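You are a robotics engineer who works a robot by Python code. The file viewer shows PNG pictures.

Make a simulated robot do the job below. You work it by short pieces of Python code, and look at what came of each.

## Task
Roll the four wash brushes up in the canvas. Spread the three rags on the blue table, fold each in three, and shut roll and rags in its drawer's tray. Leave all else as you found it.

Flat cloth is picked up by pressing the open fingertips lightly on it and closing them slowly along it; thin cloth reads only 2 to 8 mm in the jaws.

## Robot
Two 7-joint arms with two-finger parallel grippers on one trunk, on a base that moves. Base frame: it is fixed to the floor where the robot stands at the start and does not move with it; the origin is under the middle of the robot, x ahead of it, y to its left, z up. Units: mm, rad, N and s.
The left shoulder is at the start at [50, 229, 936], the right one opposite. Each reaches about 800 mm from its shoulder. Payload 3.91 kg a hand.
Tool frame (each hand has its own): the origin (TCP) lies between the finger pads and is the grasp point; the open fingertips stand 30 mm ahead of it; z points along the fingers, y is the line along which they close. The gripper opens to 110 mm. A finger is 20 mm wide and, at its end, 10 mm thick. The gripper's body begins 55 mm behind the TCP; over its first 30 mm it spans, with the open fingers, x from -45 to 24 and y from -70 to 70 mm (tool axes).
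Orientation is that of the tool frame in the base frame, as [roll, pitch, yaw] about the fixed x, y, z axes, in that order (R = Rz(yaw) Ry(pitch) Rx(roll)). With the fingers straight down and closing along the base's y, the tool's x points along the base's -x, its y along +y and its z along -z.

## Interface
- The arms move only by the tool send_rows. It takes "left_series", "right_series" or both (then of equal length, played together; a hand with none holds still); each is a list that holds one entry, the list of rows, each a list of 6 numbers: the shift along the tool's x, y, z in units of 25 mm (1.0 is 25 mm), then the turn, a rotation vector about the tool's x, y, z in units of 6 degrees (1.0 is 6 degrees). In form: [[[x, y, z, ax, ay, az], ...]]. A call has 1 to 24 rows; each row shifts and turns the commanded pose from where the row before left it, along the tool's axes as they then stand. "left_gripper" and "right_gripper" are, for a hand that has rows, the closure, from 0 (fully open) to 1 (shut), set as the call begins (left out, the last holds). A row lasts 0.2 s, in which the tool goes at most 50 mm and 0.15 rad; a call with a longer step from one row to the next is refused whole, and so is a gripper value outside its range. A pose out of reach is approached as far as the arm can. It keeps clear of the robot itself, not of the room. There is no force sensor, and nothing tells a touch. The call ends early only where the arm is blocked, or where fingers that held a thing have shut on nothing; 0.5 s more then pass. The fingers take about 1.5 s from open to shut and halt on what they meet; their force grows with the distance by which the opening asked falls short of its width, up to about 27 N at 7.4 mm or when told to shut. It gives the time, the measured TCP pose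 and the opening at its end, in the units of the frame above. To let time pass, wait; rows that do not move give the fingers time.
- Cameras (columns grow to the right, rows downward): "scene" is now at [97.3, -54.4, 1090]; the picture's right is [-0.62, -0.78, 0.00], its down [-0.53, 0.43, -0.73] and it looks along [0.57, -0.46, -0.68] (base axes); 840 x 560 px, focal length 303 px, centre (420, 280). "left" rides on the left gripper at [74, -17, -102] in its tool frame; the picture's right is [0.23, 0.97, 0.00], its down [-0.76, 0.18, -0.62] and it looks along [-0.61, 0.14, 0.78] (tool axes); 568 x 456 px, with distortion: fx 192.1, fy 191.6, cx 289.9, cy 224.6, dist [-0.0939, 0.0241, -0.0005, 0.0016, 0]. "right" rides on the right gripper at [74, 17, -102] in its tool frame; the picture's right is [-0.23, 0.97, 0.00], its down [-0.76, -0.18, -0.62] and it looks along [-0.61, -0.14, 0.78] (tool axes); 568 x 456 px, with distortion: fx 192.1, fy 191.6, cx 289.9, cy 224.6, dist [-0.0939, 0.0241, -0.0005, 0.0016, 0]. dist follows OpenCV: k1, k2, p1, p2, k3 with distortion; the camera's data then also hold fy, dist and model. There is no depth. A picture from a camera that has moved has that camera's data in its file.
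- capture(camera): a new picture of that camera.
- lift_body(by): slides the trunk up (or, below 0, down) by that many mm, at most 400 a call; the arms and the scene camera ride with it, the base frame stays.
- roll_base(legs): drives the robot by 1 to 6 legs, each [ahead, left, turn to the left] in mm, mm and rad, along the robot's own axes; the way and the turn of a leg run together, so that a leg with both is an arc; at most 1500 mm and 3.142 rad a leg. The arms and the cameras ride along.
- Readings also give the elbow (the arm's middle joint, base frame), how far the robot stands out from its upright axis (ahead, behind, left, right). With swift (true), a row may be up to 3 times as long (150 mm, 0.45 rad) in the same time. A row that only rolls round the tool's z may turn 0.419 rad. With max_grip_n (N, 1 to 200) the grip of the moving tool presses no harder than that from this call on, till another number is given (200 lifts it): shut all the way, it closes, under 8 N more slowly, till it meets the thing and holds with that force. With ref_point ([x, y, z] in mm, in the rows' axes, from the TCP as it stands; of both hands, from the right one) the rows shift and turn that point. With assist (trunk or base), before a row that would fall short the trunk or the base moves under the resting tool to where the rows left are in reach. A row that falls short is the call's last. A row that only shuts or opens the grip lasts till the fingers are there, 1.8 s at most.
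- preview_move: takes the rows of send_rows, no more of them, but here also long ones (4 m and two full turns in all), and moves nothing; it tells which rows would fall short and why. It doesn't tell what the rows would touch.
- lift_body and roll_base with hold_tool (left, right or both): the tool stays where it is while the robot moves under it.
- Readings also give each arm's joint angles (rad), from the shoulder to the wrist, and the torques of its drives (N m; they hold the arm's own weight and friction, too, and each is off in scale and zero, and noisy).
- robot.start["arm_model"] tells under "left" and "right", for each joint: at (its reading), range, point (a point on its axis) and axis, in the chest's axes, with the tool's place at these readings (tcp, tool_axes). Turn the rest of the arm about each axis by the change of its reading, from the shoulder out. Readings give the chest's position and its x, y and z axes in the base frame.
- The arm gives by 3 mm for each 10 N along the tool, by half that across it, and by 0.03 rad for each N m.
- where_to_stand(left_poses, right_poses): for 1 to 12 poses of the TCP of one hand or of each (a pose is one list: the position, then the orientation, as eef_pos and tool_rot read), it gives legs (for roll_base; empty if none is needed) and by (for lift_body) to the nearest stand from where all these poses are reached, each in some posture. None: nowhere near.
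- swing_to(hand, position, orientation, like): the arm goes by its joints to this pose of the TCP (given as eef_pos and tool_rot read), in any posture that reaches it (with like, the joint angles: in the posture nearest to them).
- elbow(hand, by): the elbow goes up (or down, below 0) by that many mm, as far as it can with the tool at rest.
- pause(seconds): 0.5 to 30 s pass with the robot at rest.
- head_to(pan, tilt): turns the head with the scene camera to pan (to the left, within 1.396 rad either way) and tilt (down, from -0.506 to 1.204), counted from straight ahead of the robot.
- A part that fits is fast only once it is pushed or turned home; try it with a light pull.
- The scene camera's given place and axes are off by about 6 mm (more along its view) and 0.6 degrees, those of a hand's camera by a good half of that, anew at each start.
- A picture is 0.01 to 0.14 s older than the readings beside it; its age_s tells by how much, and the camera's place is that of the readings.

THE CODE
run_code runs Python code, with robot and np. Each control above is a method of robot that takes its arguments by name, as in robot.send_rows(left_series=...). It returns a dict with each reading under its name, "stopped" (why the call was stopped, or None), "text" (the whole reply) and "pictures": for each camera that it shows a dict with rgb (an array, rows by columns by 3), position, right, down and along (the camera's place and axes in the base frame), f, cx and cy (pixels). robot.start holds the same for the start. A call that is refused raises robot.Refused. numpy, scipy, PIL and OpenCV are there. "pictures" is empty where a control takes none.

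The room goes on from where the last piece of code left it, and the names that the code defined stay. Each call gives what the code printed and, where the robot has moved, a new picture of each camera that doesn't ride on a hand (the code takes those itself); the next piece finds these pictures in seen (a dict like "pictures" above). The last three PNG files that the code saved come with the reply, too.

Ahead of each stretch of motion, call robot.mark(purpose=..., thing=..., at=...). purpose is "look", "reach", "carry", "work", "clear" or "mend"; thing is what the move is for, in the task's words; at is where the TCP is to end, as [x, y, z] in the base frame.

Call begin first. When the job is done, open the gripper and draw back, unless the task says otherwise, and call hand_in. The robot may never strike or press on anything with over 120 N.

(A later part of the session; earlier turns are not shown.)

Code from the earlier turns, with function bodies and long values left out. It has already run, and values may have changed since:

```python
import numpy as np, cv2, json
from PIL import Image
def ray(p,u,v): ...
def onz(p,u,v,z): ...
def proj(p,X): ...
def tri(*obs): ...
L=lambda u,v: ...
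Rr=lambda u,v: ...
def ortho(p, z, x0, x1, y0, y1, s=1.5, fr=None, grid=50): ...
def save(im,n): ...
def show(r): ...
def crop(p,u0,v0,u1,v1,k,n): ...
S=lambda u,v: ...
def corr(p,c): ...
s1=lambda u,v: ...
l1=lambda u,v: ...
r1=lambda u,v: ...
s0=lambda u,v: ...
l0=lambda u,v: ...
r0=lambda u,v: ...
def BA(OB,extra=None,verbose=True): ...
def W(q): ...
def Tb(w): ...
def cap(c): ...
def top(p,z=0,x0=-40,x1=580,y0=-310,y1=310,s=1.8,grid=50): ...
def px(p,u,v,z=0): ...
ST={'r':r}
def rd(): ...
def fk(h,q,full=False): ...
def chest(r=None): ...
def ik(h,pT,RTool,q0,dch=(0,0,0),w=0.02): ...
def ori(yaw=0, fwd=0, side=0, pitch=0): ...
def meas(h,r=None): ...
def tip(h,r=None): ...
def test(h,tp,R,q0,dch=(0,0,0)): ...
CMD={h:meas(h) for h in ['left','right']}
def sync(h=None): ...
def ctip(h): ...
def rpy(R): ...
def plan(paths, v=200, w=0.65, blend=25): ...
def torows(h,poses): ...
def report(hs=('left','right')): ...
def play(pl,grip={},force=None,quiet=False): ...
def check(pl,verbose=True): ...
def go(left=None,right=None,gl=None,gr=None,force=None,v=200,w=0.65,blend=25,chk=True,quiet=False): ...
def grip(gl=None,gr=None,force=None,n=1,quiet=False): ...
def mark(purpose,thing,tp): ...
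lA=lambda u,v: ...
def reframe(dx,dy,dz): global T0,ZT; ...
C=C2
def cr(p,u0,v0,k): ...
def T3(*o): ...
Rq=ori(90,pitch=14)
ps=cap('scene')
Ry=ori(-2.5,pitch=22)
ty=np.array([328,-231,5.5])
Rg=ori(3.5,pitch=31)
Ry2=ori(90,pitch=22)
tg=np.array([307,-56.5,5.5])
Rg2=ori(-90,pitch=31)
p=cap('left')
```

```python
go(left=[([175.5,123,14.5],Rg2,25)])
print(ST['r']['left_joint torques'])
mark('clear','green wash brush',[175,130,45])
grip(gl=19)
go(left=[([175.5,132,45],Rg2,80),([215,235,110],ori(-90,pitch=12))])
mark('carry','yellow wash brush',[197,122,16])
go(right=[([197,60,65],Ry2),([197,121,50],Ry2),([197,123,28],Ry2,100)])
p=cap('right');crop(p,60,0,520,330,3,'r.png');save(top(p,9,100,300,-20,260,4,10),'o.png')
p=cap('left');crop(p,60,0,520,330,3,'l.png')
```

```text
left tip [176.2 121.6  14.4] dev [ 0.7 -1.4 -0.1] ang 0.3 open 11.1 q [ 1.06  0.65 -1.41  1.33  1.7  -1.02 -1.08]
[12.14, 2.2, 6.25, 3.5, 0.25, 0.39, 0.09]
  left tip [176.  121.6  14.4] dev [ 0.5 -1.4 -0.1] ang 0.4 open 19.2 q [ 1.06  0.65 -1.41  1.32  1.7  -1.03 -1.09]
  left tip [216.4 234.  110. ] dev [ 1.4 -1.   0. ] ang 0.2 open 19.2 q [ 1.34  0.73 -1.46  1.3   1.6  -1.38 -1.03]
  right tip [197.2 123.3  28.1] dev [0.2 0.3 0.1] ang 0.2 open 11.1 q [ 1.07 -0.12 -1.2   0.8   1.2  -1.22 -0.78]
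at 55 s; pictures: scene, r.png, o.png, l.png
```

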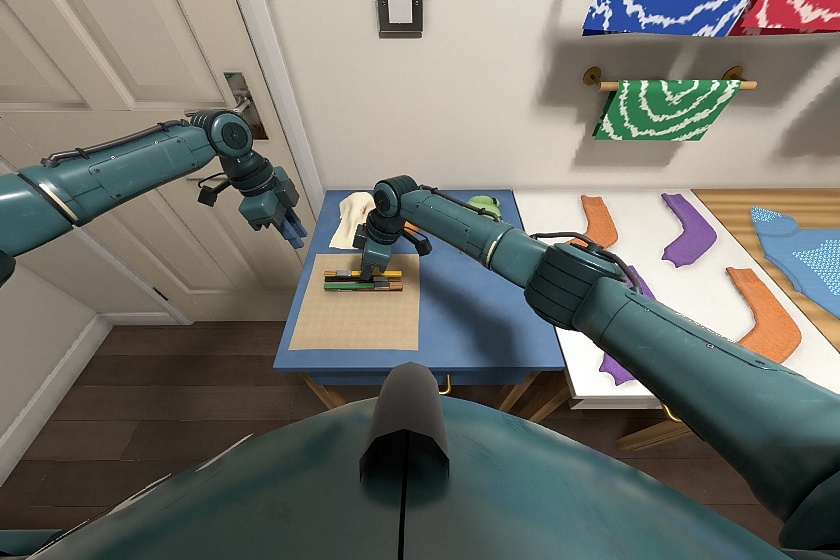

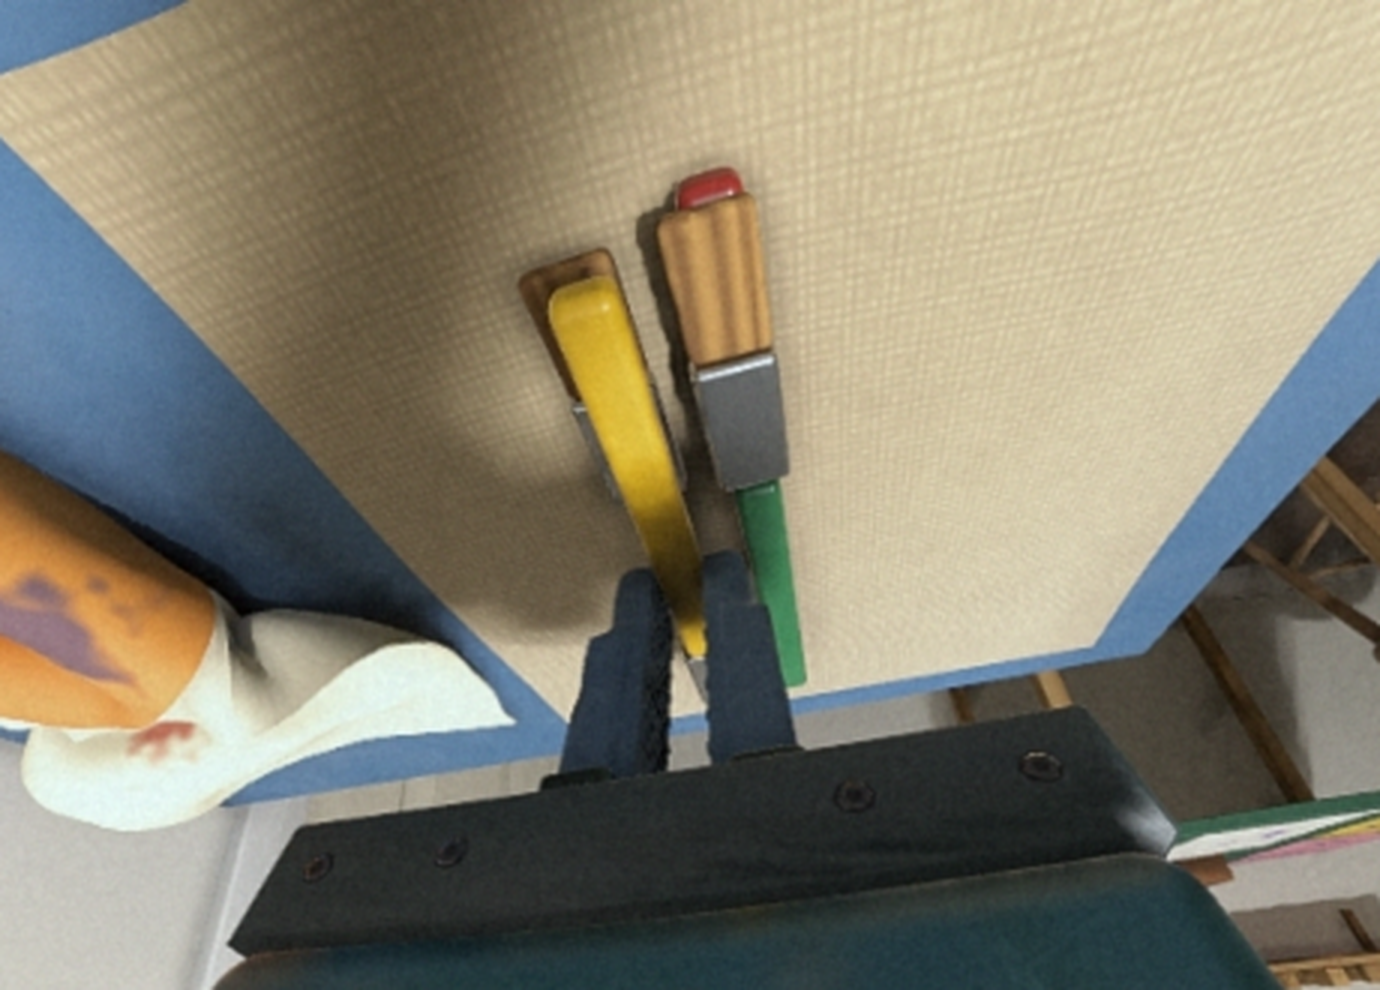

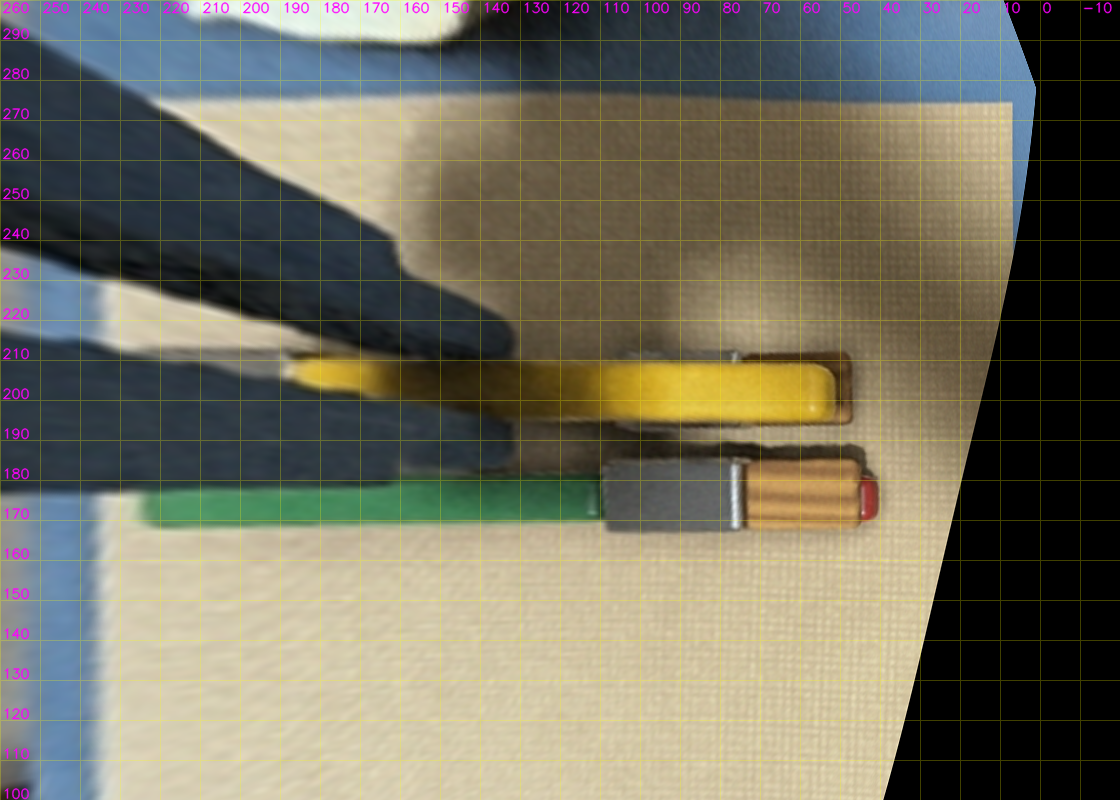

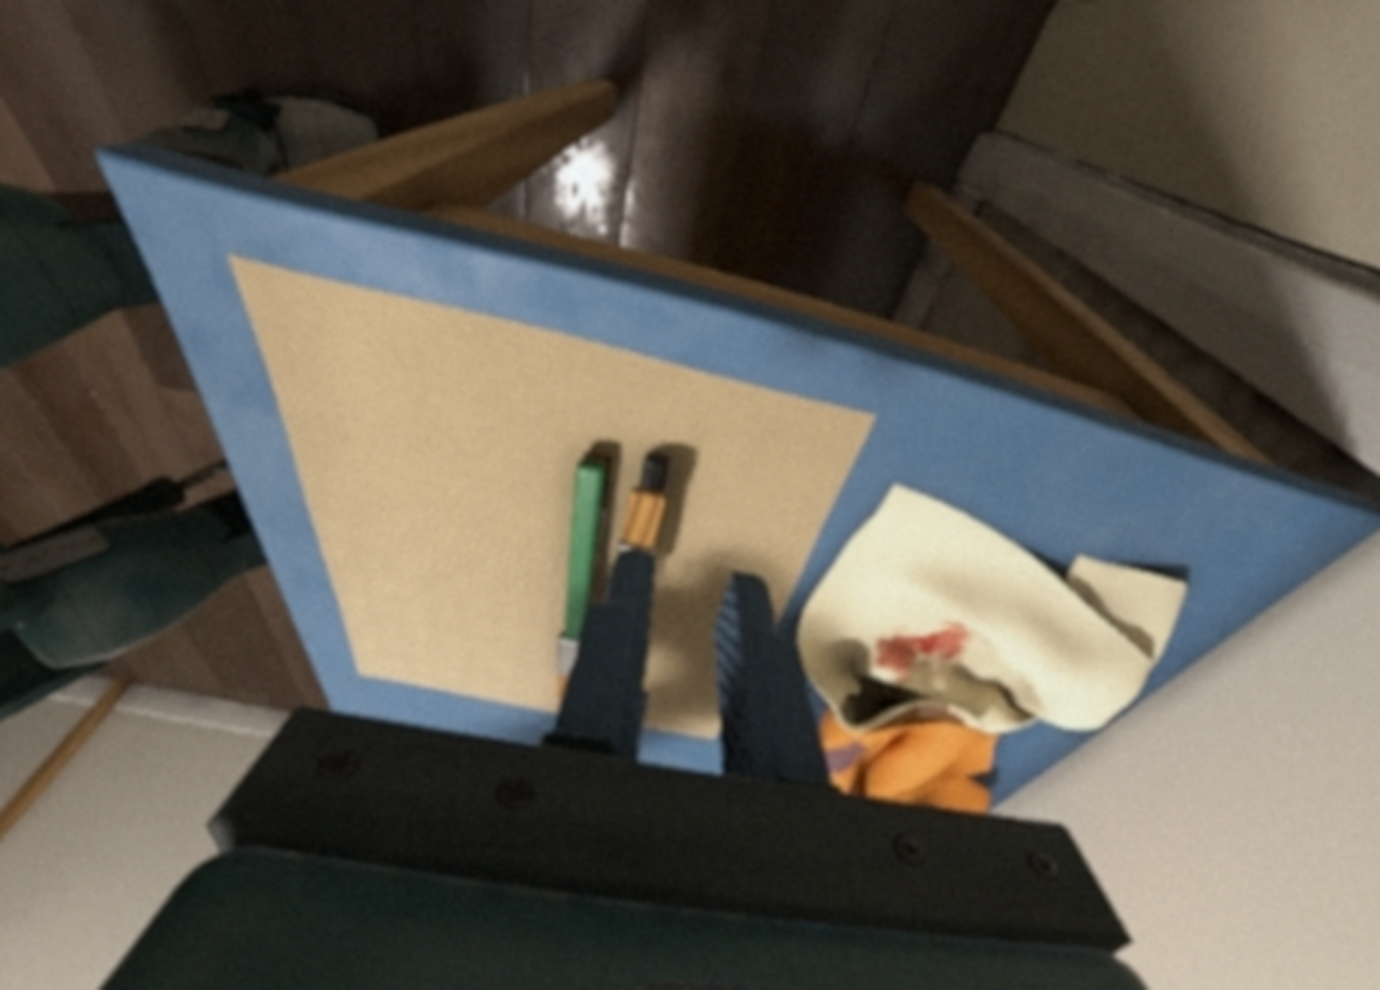

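```python
go(right=[([201,125,22],Ry2,40),([201,125,15.5],Ry2,25)])
print(ST['r']['right_joint torques'])
mark('clear','yellow wash brush',[201,60,80])
grip(gr=19)
go(right=[([201,117,45],Ry2,80),([215,30,95],ori(90,pitch=12))])
p=cap('right');crop(p,60,0,520,330,3,'r.png')
p=cap('left');crop(p,60,0,520,330,3,'l.png')
ps=cap('scene');save(top(ps,1,0,350,-50,300,3,20),'s.png')
```

```text
right tip [201.5 125.9  16.2] dev [0.5 0.9 0.7] ang 0.2 open 11.1 q [ 1.07 -0.15 -1.2   0.71  1.2  -1.19 -0.83]
[16.05, -2.79, 3.35, 4.04, 0.22, 0.34, 0.08]
  right tip [201.6 125.8  16.2] dev [0.6 0.8 0.7] ang 0.2 open 19.2 q [ 1.07 -0.15 -1.2   0.71  1.2  -1.19 -0.83]
  right tip [215.7  30.1  95.6] dev [0.7 0.1 0.6] ang 0.4 open 19.2 q [ 1.2   0.08 -1.22  1.03  1.23 -1.47 -0.71]
at 58 s; pictures: scene, r.png, l.png, s.png
```

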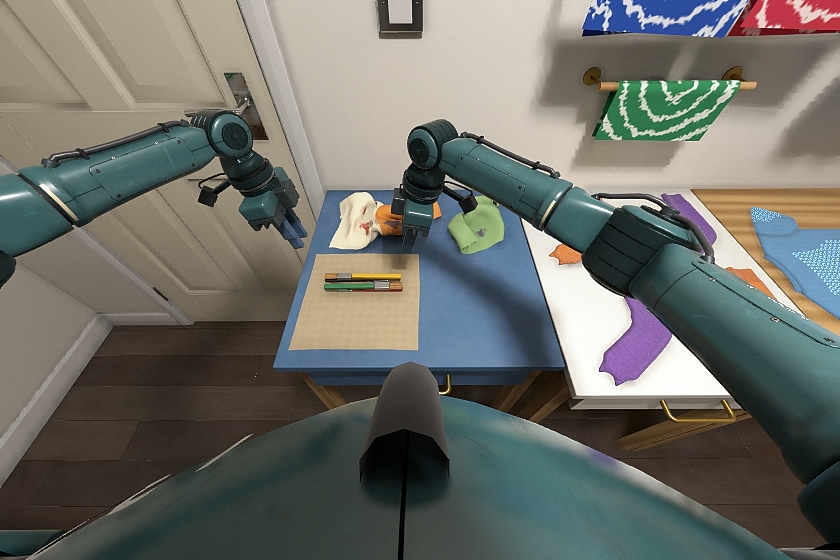

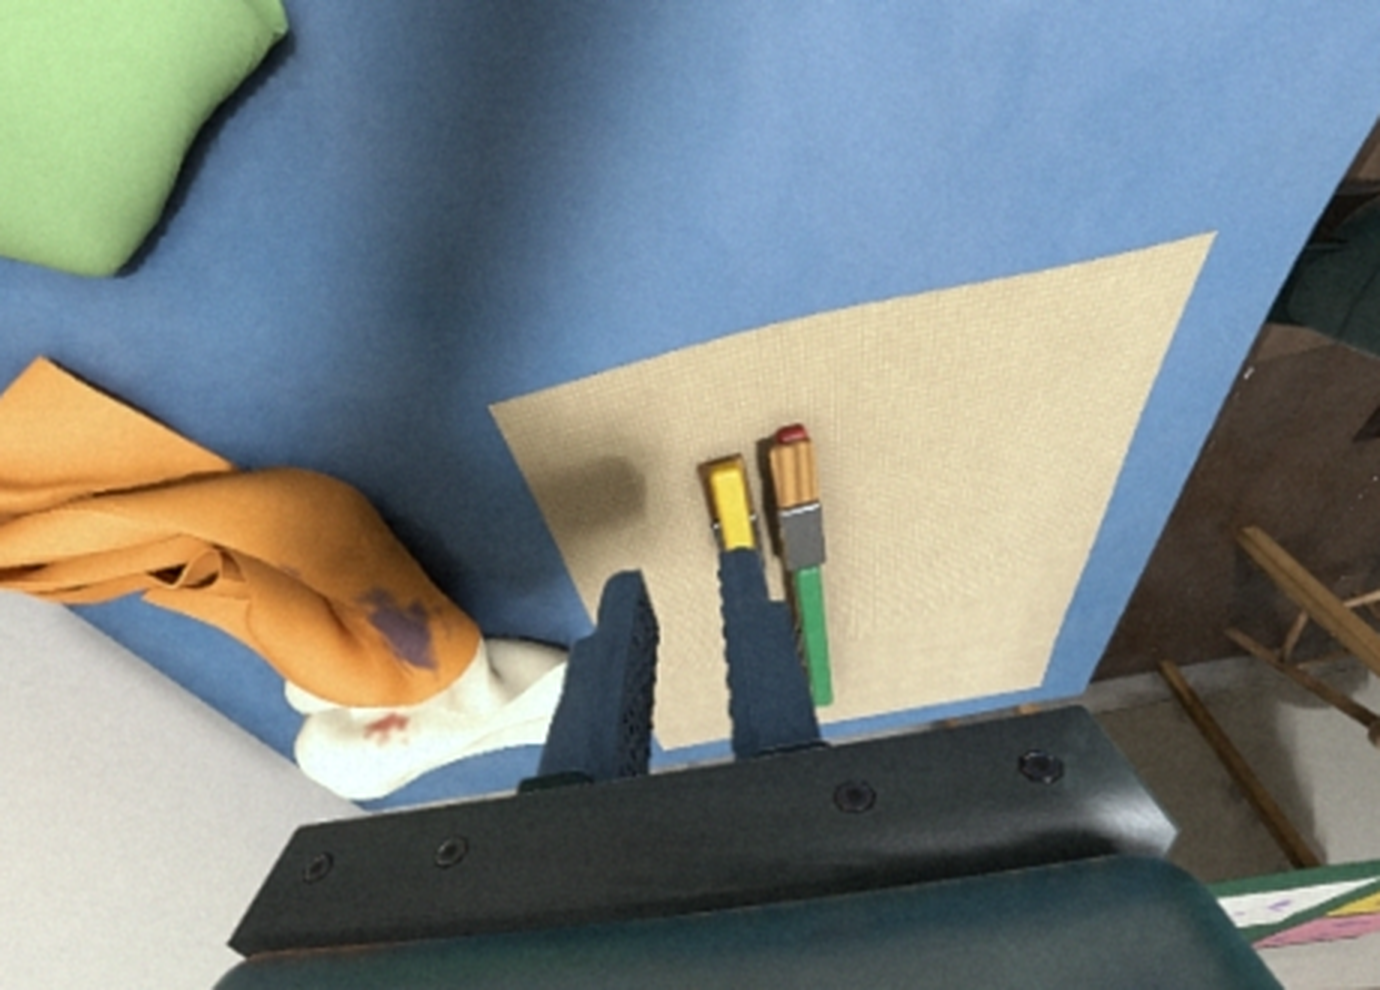

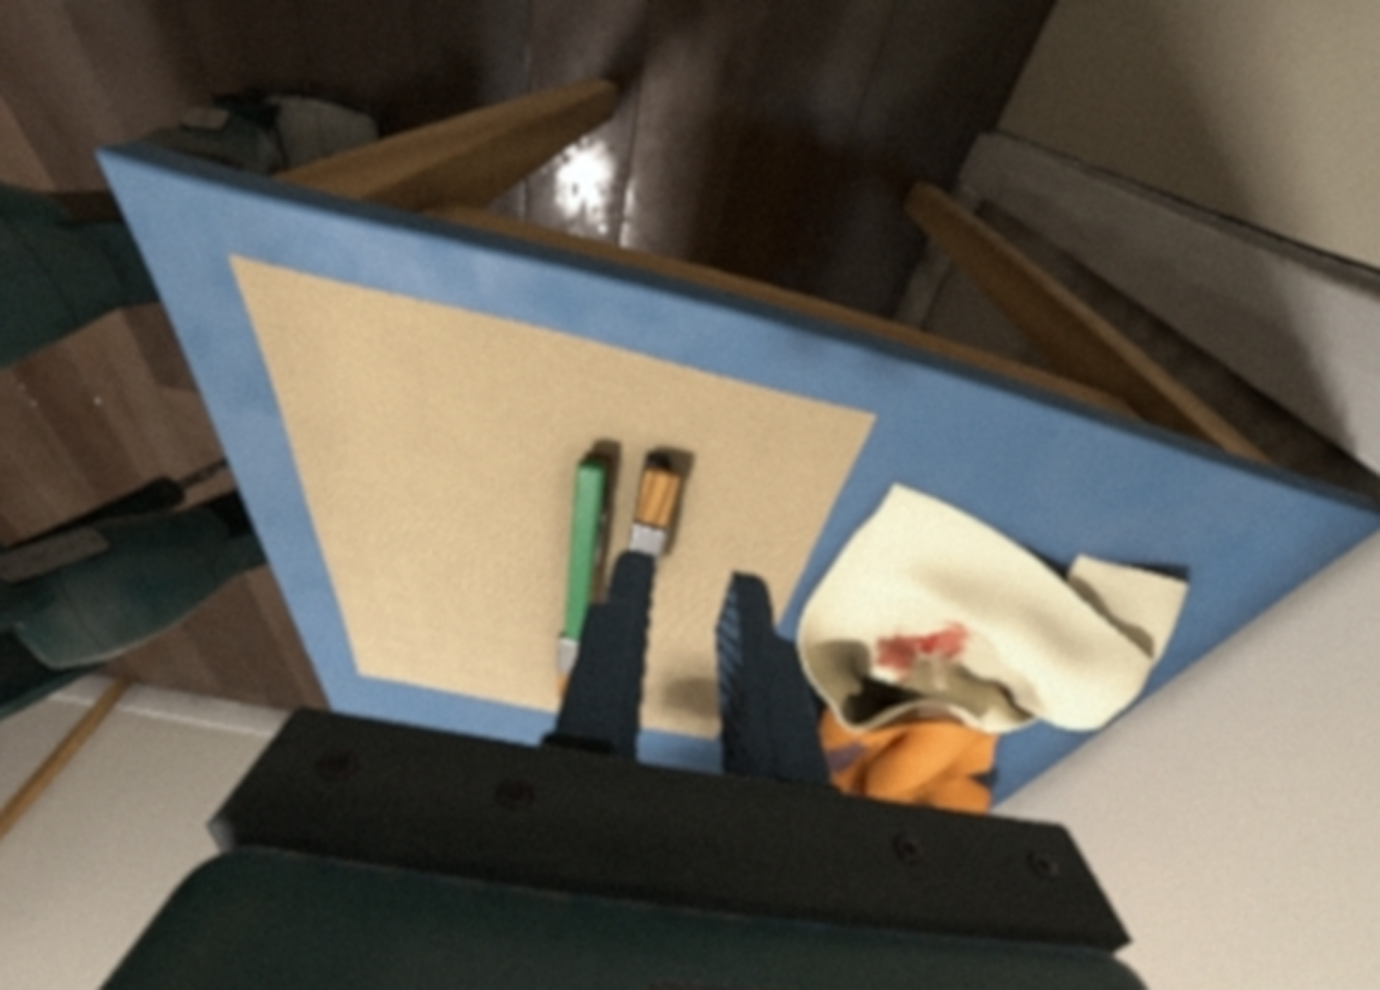

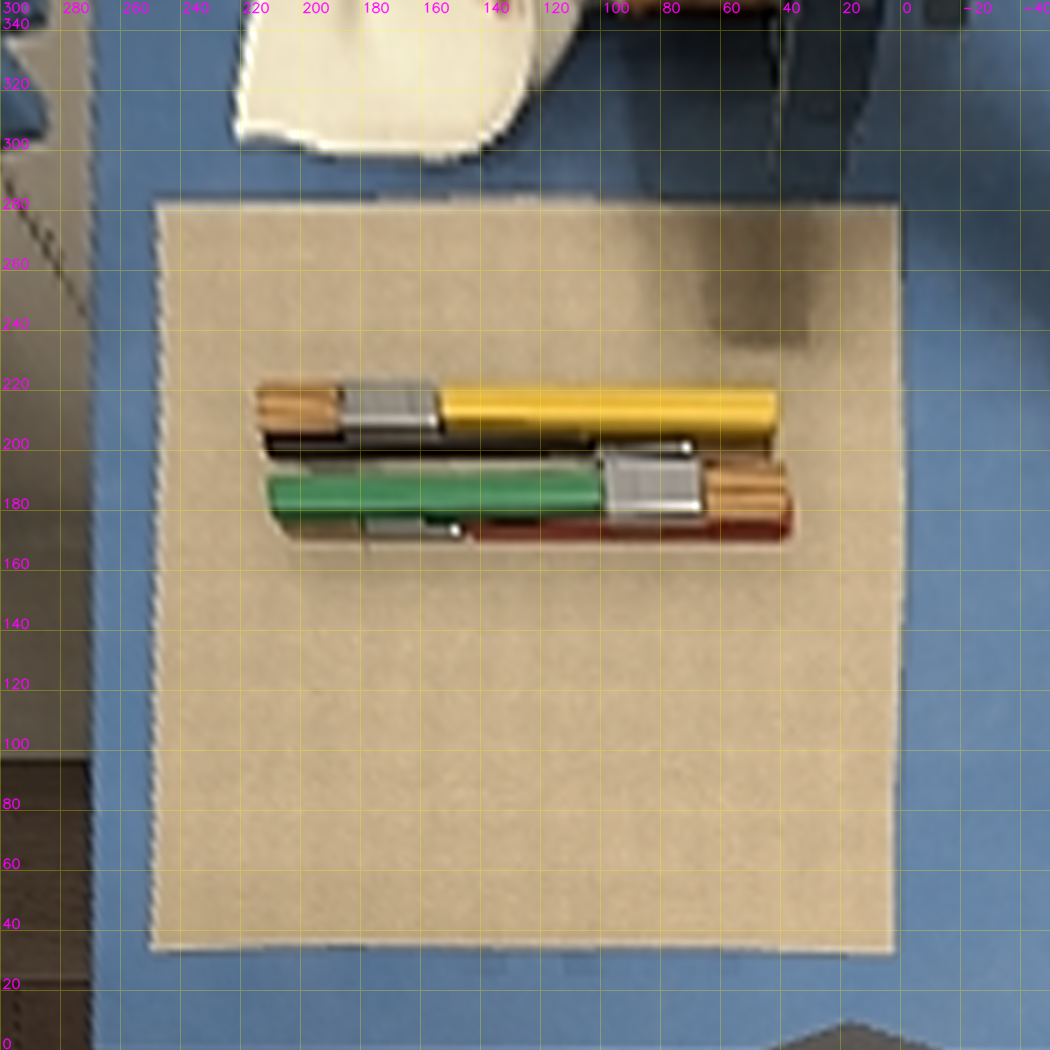

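```python
qL=np.array(ST['r']['left_joint angles']);qR=np.array(ST['r']['right_joint angles'])
for d in [(35,100,0),(35,120,0)]:
    test('left',[258,195,0],ori(-90,pitch=5),qL,d);test('right',[258,55,0],ori(90,pitch=5),qR,d)
    test('left',[165,195,25],ori(-90,pitch=5,fwd=50),qL,d);test('right',[165,55,25],ori(90,pitch=5,fwd=50),qR,d)
    test('left',[230,195,5],ori(-90,pitch=5,fwd=-10),qL,d);test('right',[230,55,5],ori(90,pitch=5,fwd=-10),qR,d)
mark('reach','canvas',[258,55,0])
r=robot.roll_base(legs=[[35,115,0]],hold_tool='both');ST['r']=r;print(r['text']);report();print(Tb(r['chest position']))
```

```text
left [258, 195, 0] q [ 1.23  0.28 -1.58  1.    1.41 -1.24 -0.84] err 0.0 0.0 elbow [ 35. 397. 303.]
right [258, 55, 0] q [ 1.1   0.14 -1.31  0.91  1.16 -1.37 -0.84] err 0.0 0.0 elbow [  29. -152.  270.]
left [165, 195, 25] q [ 0.78  0.65 -1.54  2.   -0.08 -1.26 -0.01] err 0.0 0.0 elbow [-69. 502. 221.]
right [165, 55, 25] q [ 0.75  0.5  -1.51  1.93 -0.09 -1.34 -0.03] err 0.0 0.0 elbow [ -57. -258.  200.]
left [230, 195, 5] q [ 1.23  0.25 -1.57  0.93  1.53 -1.39 -0.89] err 0.0 0.0 elbow [ 37. 388. 303.]
right [230, 55, 5] q [ 1.11  0.11 -1.28  0.84  1.25 -1.51 -0.88] err 0.0 0.0 elbow [  30. -141.  272.]
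left [258, 195, 0] q [ 1.23  0.22 -1.59  0.97  1.41 -1.25 -0.82] err 0.0 0.0 elbow [ 38. 401. 302.]
right [258, 55, 0] q [ 1.09  0.2  -1.3   0.96  1.16 -1.38 -0.85] err 0.0 0.0 elbow [  26. -149.  269.]
left [165, 195, 25] q [ 0.8   0.58 -1.57  1.97 -0.07 -1.3   0.01] err 0.0 0.0 elbow [-57. 505. 218.]
right [165, 55, 25] q [ 0.72  0.56 -1.48  1.96 -0.1  -1.3  -0.06] err 0.0 0.0 elbow [ -68. -255.  202.]
left [230, 195, 5] q [ 1.23  0.19 -1.57  0.89  1.53 -1.39 -0.88] err 0.0 0.0 elbow [ 39. 392. 302.]
right [230, 55, 5] q [ 1.1   0.16 -1.27  0.89  1.26 -1.52 -0.89] err 0.0 0.0 elbow [  28. -138.  271.]
time_s: 61.4
left_eef_pos: [752.7, -181.2, 918.3]
left_tool_rot: [-3.138, 0.209, 1.253]
left_gripper_width: 19.2
left_joint angles: [1.346, 0.578, -1.491, 1.47, 1.527, -1.351, -0.703]
left_joint torques: [13.46, 0.37, 6.48, 2.26, 0.06, 0.21, 0.11]
left_elbow: [641.0, 129.0, 1125.9]
right_eef_pos: [684.6, -386.7, 903.1]
right_tool_rot: [-3.141, 0.215, -1.887]
right_gripper_width: 19.2
right_joint angles: [1.115, 0.468, -1.185, 1.442, 1.285, -1.508, -0.696]
right_joint torques: [15.48, 0.18, 5.91, 2.59, 0.16, 0.17, 0.02]
right_elbow: [408.3, -568.1, 1066.0]
trunk travel left (down, up): [-405.0, 98.0]
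robot x, y, heading: [227.3, -134.9, -0.316]
stands out: [570.0, 300.0, 450.0, 430.0]
chest position: [223.4, -136.6, 1185.0]
chest axes: [[0.9508, -0.3099, 0.0], [0.3099, 0.9508, 0.0], [0.0, 0.0, 1.0]]
head pan, tilt: [0.0, 0.901]
  left tip [216.7 231.5 110. ] dev [ 1.7 -3.5 -0. ] ang 0.2 open 19.2 q [ 1.35  0.58 -1.49  1.47  1.53 -1.35 -0.7 ]
  right tip [216.2  27.7  94.8] dev [ 1.2 -2.3 -0.2] ang 0.3 open 19.2 q [ 1.12  0.47 -1.18  1.44  1.28 -1.51 -0.7 ]
[-300.    115.13  406.  ]
at 61 s; pictures: scene
```

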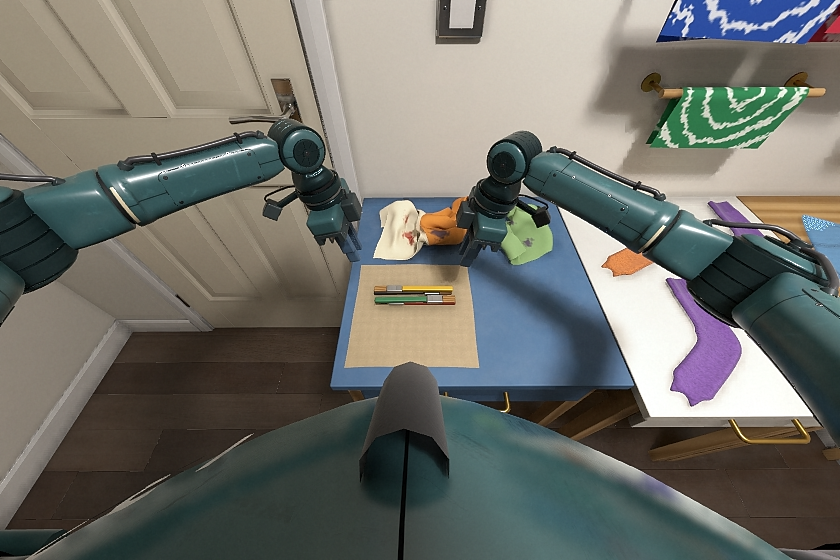

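```python
sync()
RL=lambda fwd=0,pitch=5,yaw=0:ori(-90+yaw,pitch=pitch,fwd=fwd)
RR=lambda fwd=0,pitch=5,yaw=0:ori(90+yaw,pitch=pitch,fwd=fwd)
mark('reach','canvas',[257,55,0])
go(left=[([252,197,55],RL()),([256,195,14],RL(),100)],right=[([252,53,55],RR()),([256,55,14],RR(),100)],gl=36,gr=36)
def both(z,x0,x1,y0,y1,s=3,g=10,n='o.png'):
    a=cap('left');b=cap('right')
    save(np.hstack([top(a,z,x0,x1,y0,y1,s,g),top(b,z,x0,x1,y0,y1,s,g)]),n);return a,b
def hands(n='h.png',k=2,box=(60,0,520,330)):
    a=cap('left');b=cap('right');u0,v0,u1,v1=box
    im=np.hstack([a['rgb'][v0:v1,u0:u1][::-1,::-1],b['rgb'][v0:v1,u0:u1][::-1,::-1]])
    Image.fromarray(im).resize((im.shape[1]*k,im.shape[0]*k),Image.LANCZOS).save(n);return a,b
both(1,150,330,-20,270,3,20);hands()
ps=cap('scene');save(top(ps,1,0,350,-50,300,3,20),'s.png')
```

```text
left tip [255.6 196.3  14.1] dev [-0.4  1.3  0.1] ang 0.3 open 36.3 q [ 1.24  0.27 -1.56  1.04  1.4  -1.27 -0.8 ]
  right tip [255.8  56.   14.3] dev [-0.2  1.   0.3] ang 0.1 open 36.3 q [ 1.1   0.2  -1.28  1.    1.15 -1.41 -0.82]
at 63 s; pictures: scene, o.png, h.png, s.png
```

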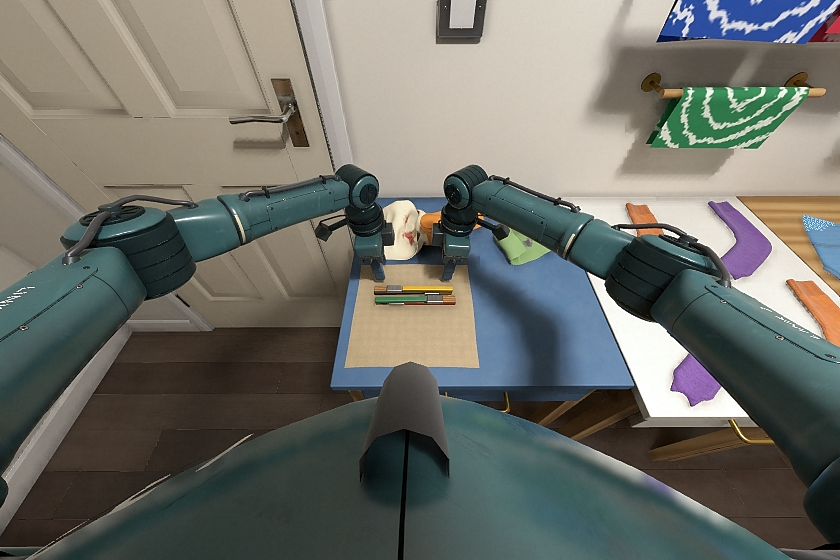

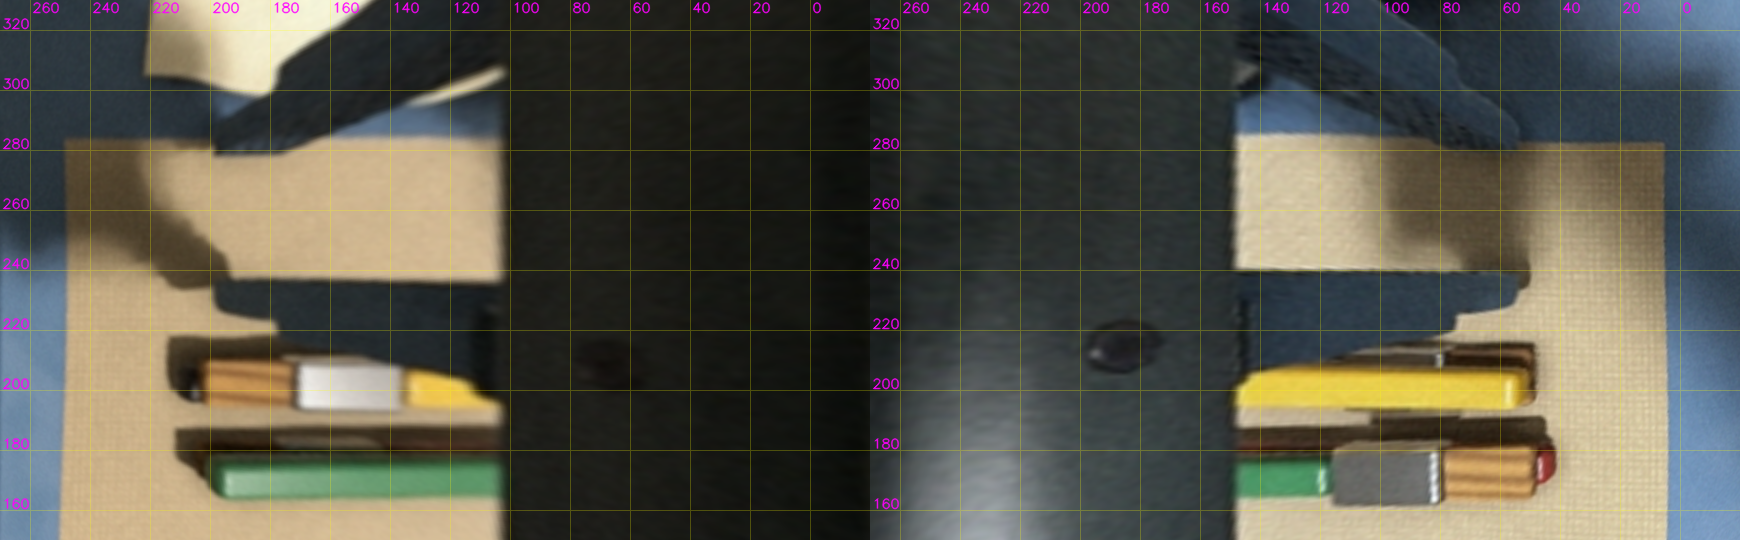

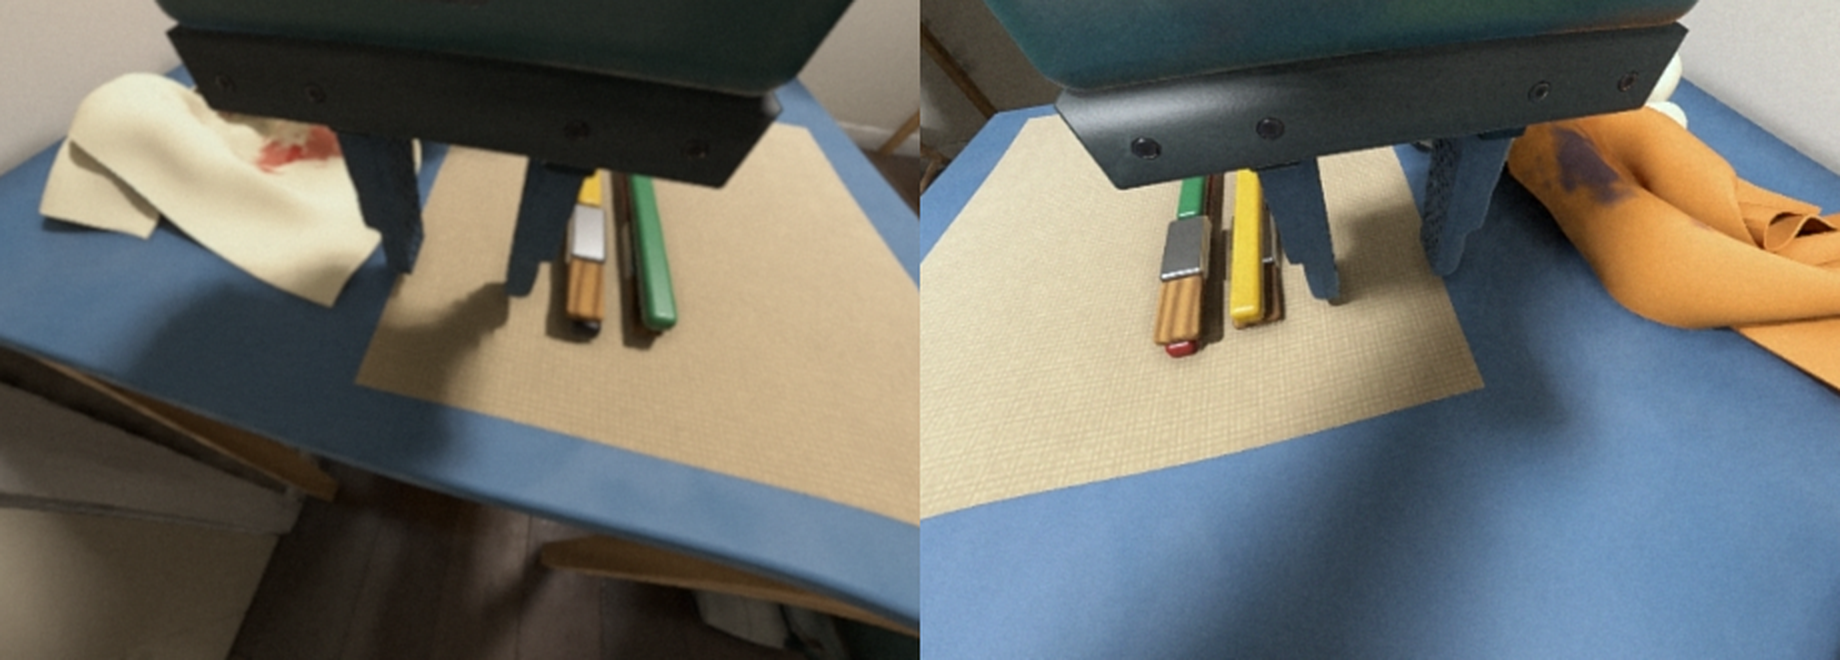

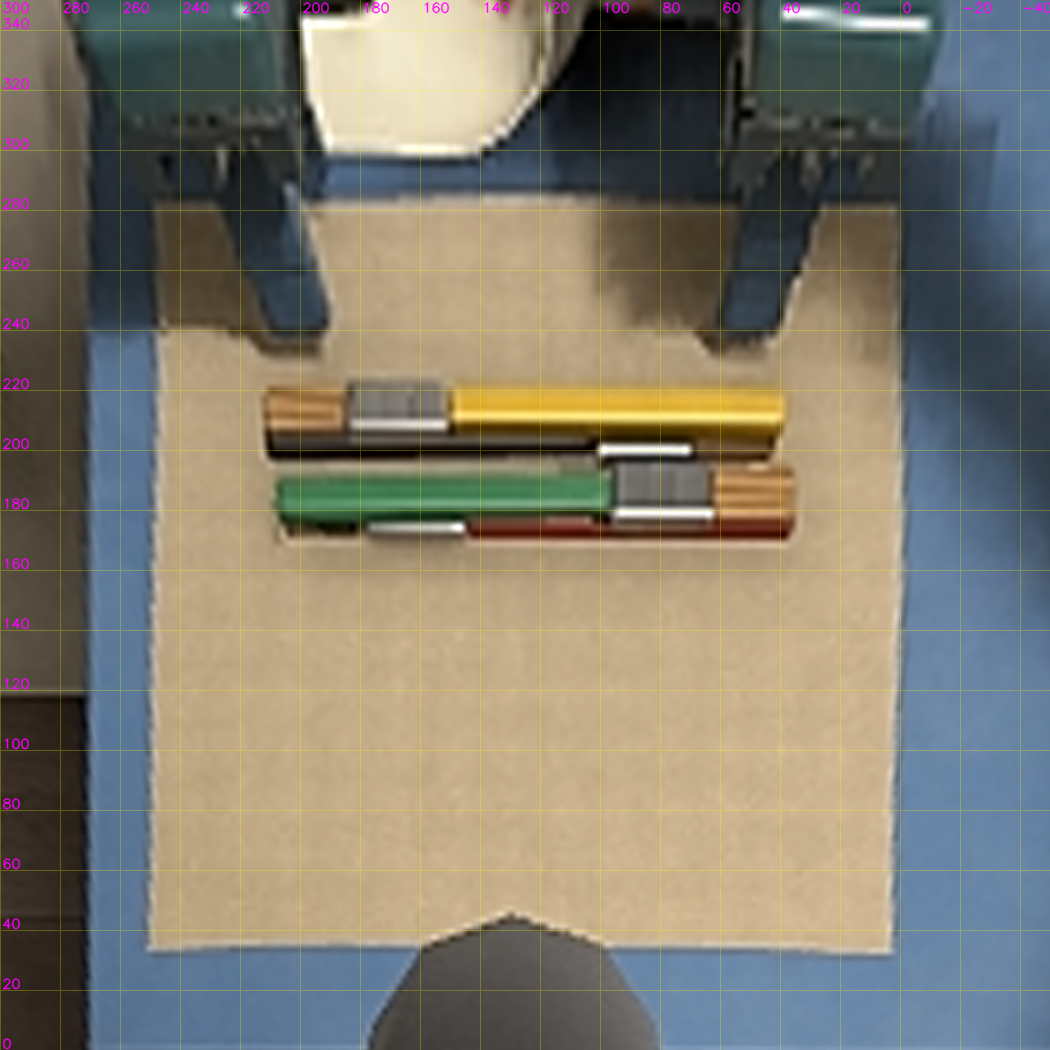

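```python
t0={h:np.array(ST['r'][h+'_joint torques']) for h in CMD}
go(left=[([257,195,-3],RL(),25)],right=[([257,55,-2],RR(),25)])
for h in CMD: print(h,np.array(ST['r'][h+'_joint torques'])-t0[h])
hands()
```

```text
left tip [255.8 195.8   0.7] dev [-1.2  0.8  3.7] ang 0.3 open 36.3 q [ 1.21  0.25 -1.56  1.    1.39 -1.25 -0.82]
  right tip [255.7  55.9   2.9] dev [-1.3  0.9  4.9] ang 0.1 open 36.3 q [ 1.09  0.18 -1.29  0.96  1.14 -1.39 -0.84]
left [-2.71 -1.   -0.84 -0.7  -0.06  0.15  0.05]
right [-5.34 -0.11 -2.01 -0.92 -0.13  0.37 -0.05]
at 64 s; pictures: scene, h.png
```

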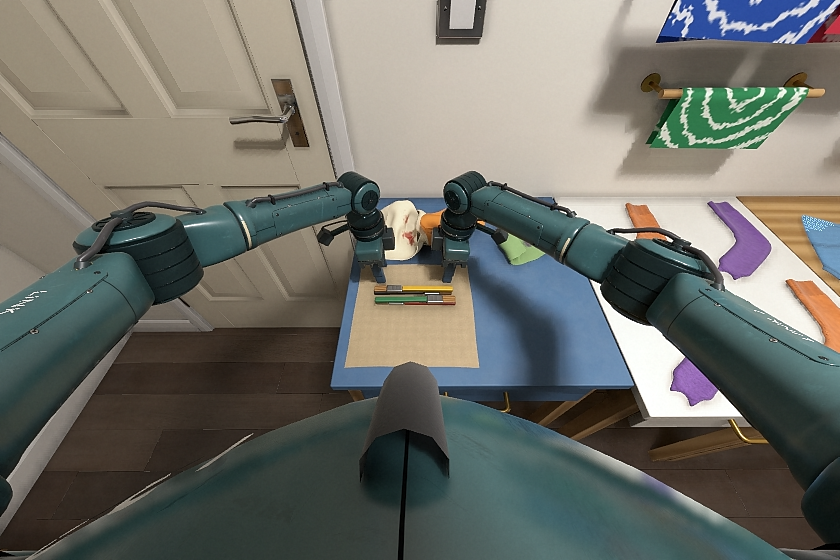

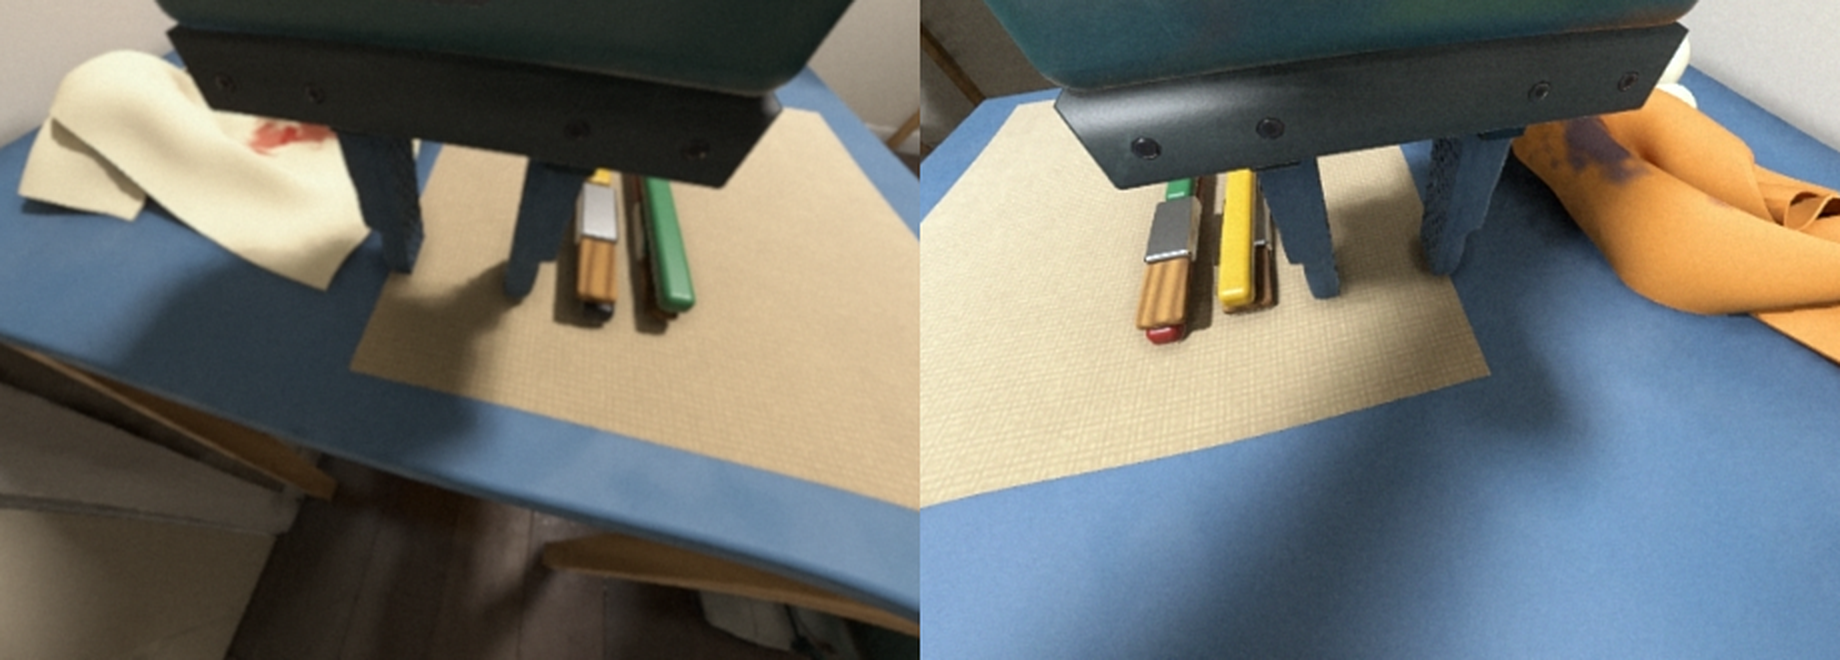

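```python
mark('work','canvas',[250,55,0])
go(left=[([256,195,-1.7],RL(),20),([249,195,-1.7],RL(),20)],right=[([256,55,0.5],RR(),20),([249,55,0.5],RR(),20)],gl=16,gr=16,force=20)
hands('h0.png')
grip(gl=0,gr=0,force=20)
hands()
```

```text
left tip [249.3 195.9   0.7] dev [0.3 0.9 2.4] ang 0.5 open 15.5 q [ 1.23  0.28 -1.6   1.05  1.4  -1.24 -0.78]
  right tip [248.6  56.9   3. ] dev [-0.4  1.9  2.5] ang 0.2 open 7.0 q [ 1.08  0.21 -1.29  1.02  1.14 -1.4  -0.81]
  left tip [248.9 195.5   0.7] dev [-0.1  0.5  2.4] ang 0.3 open 4.1 q [ 1.23  0.27 -1.6   1.04  1.4  -1.24 -0.79]
  right tip [248.9  57.1   3.1] dev [-0.1  2.1  2.6] ang 0.1 open 1.9 q [ 1.08  0.2  -1.29  1.02  1.13 -1.4  -0.81]
at 67 s; pictures: scene, h0.png, h.png
```

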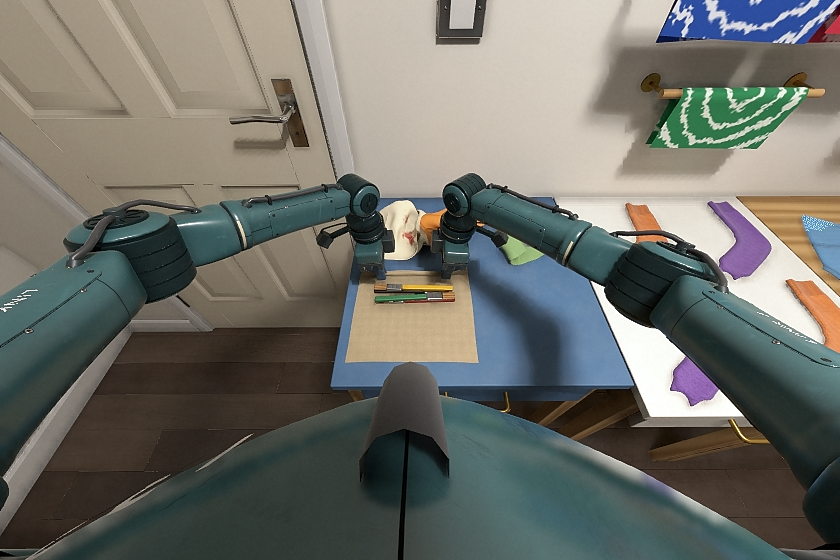

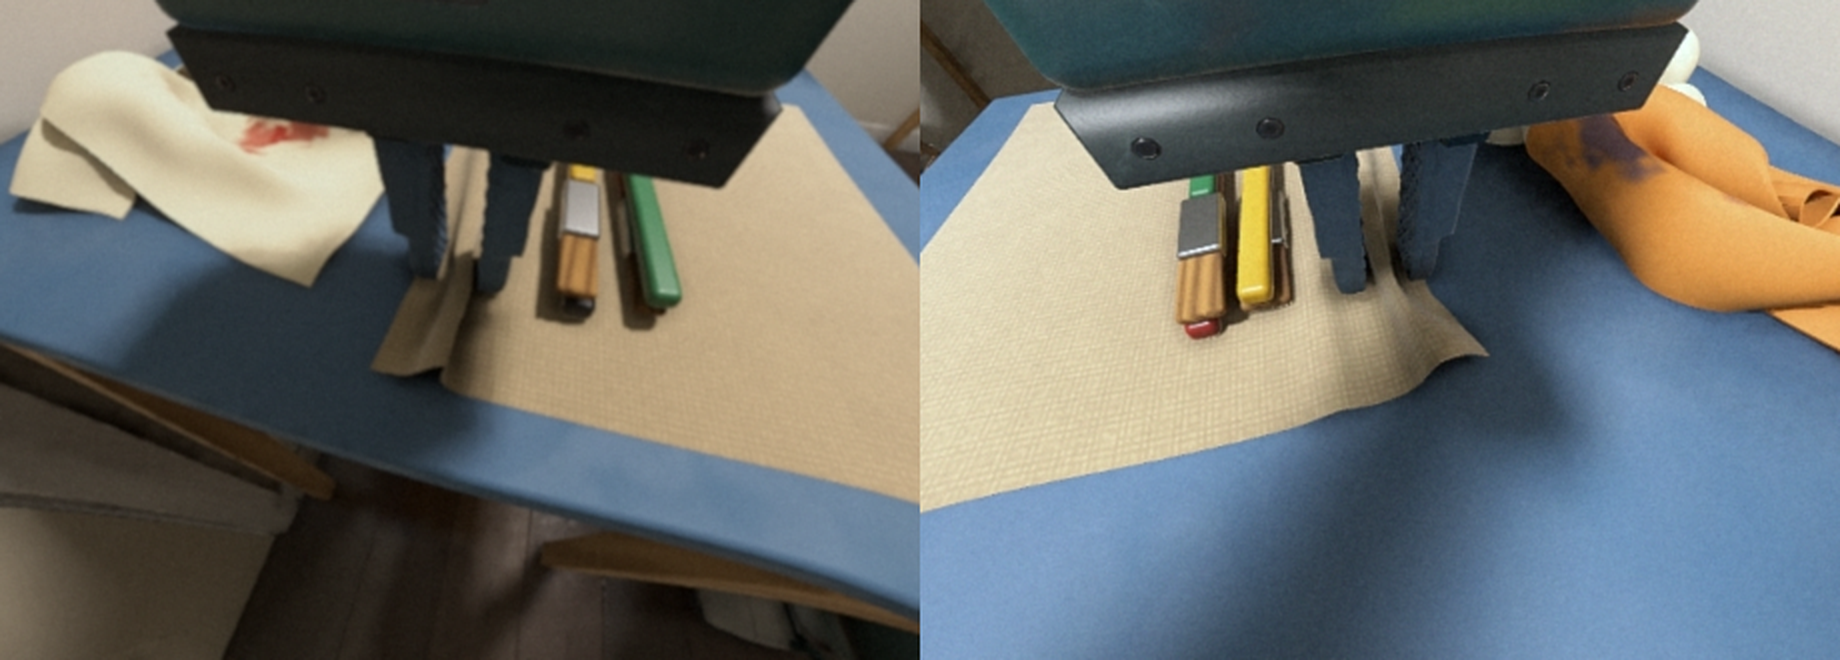

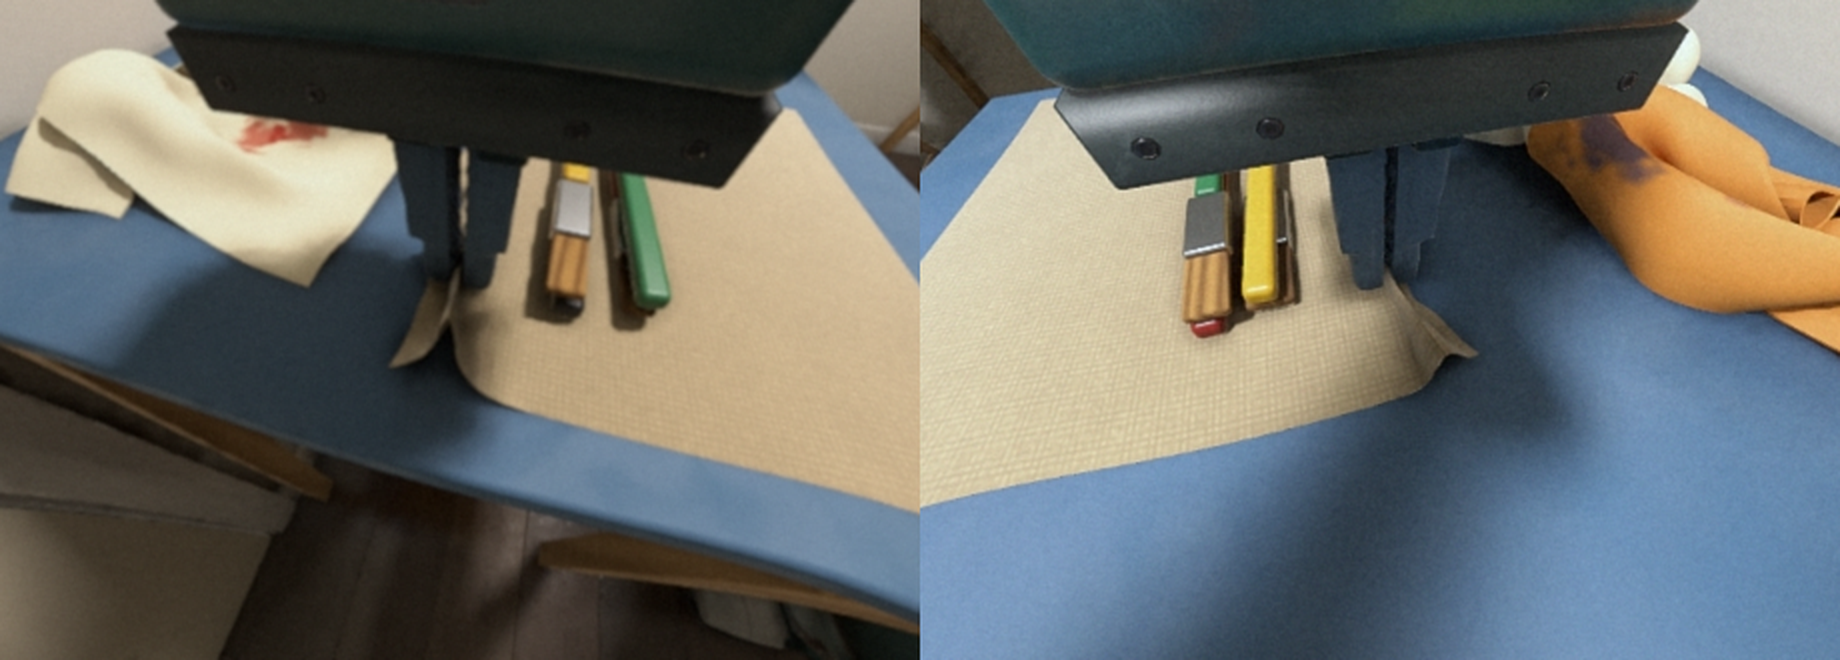

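```python
OFF={'left':-1.0,'right':1.0}
def two(wps,yl=195,yr=55,pitch=5,**kw):
    # wps: (x,z,fwd[,speed])
    Lp=[([w[0],yl,w[1]+OFF['left']],RL(w[2],pitch))+tuple(w[3:]) for w in wps]
    Rp=[([w[0],yr,w[1]+OFF['right']],RR(w[2],pitch))+tuple(w[3:]) for w in wps]
    return go(left=Lp,right=Rp,**kw)
mark('work','canvas',[195,55,32])
two([(247,13,3),(237,27,18),(220,33,33),(196,33,45)],v=50,w=0.5,blend=8)
hands()
ps=cap('scene');crop(ps,320,230,510,390,6,'s.png')
```

```text
left tip [195.6 195.6  32.3] dev [-0.4  0.6  0.3] ang 0.4 open 1.9 q [ 1.11  0.57 -1.79  1.91  0.21 -1.2   0.13]
  right tip [195.1  57.2  34.7] dev [-0.9  2.2  0.7] ang 0.6 open 1.9 q [ 0.87  0.53 -1.5   1.88  0.14 -1.27 -0.09]
at 70 s; pictures: scene, h.png, s.png
```

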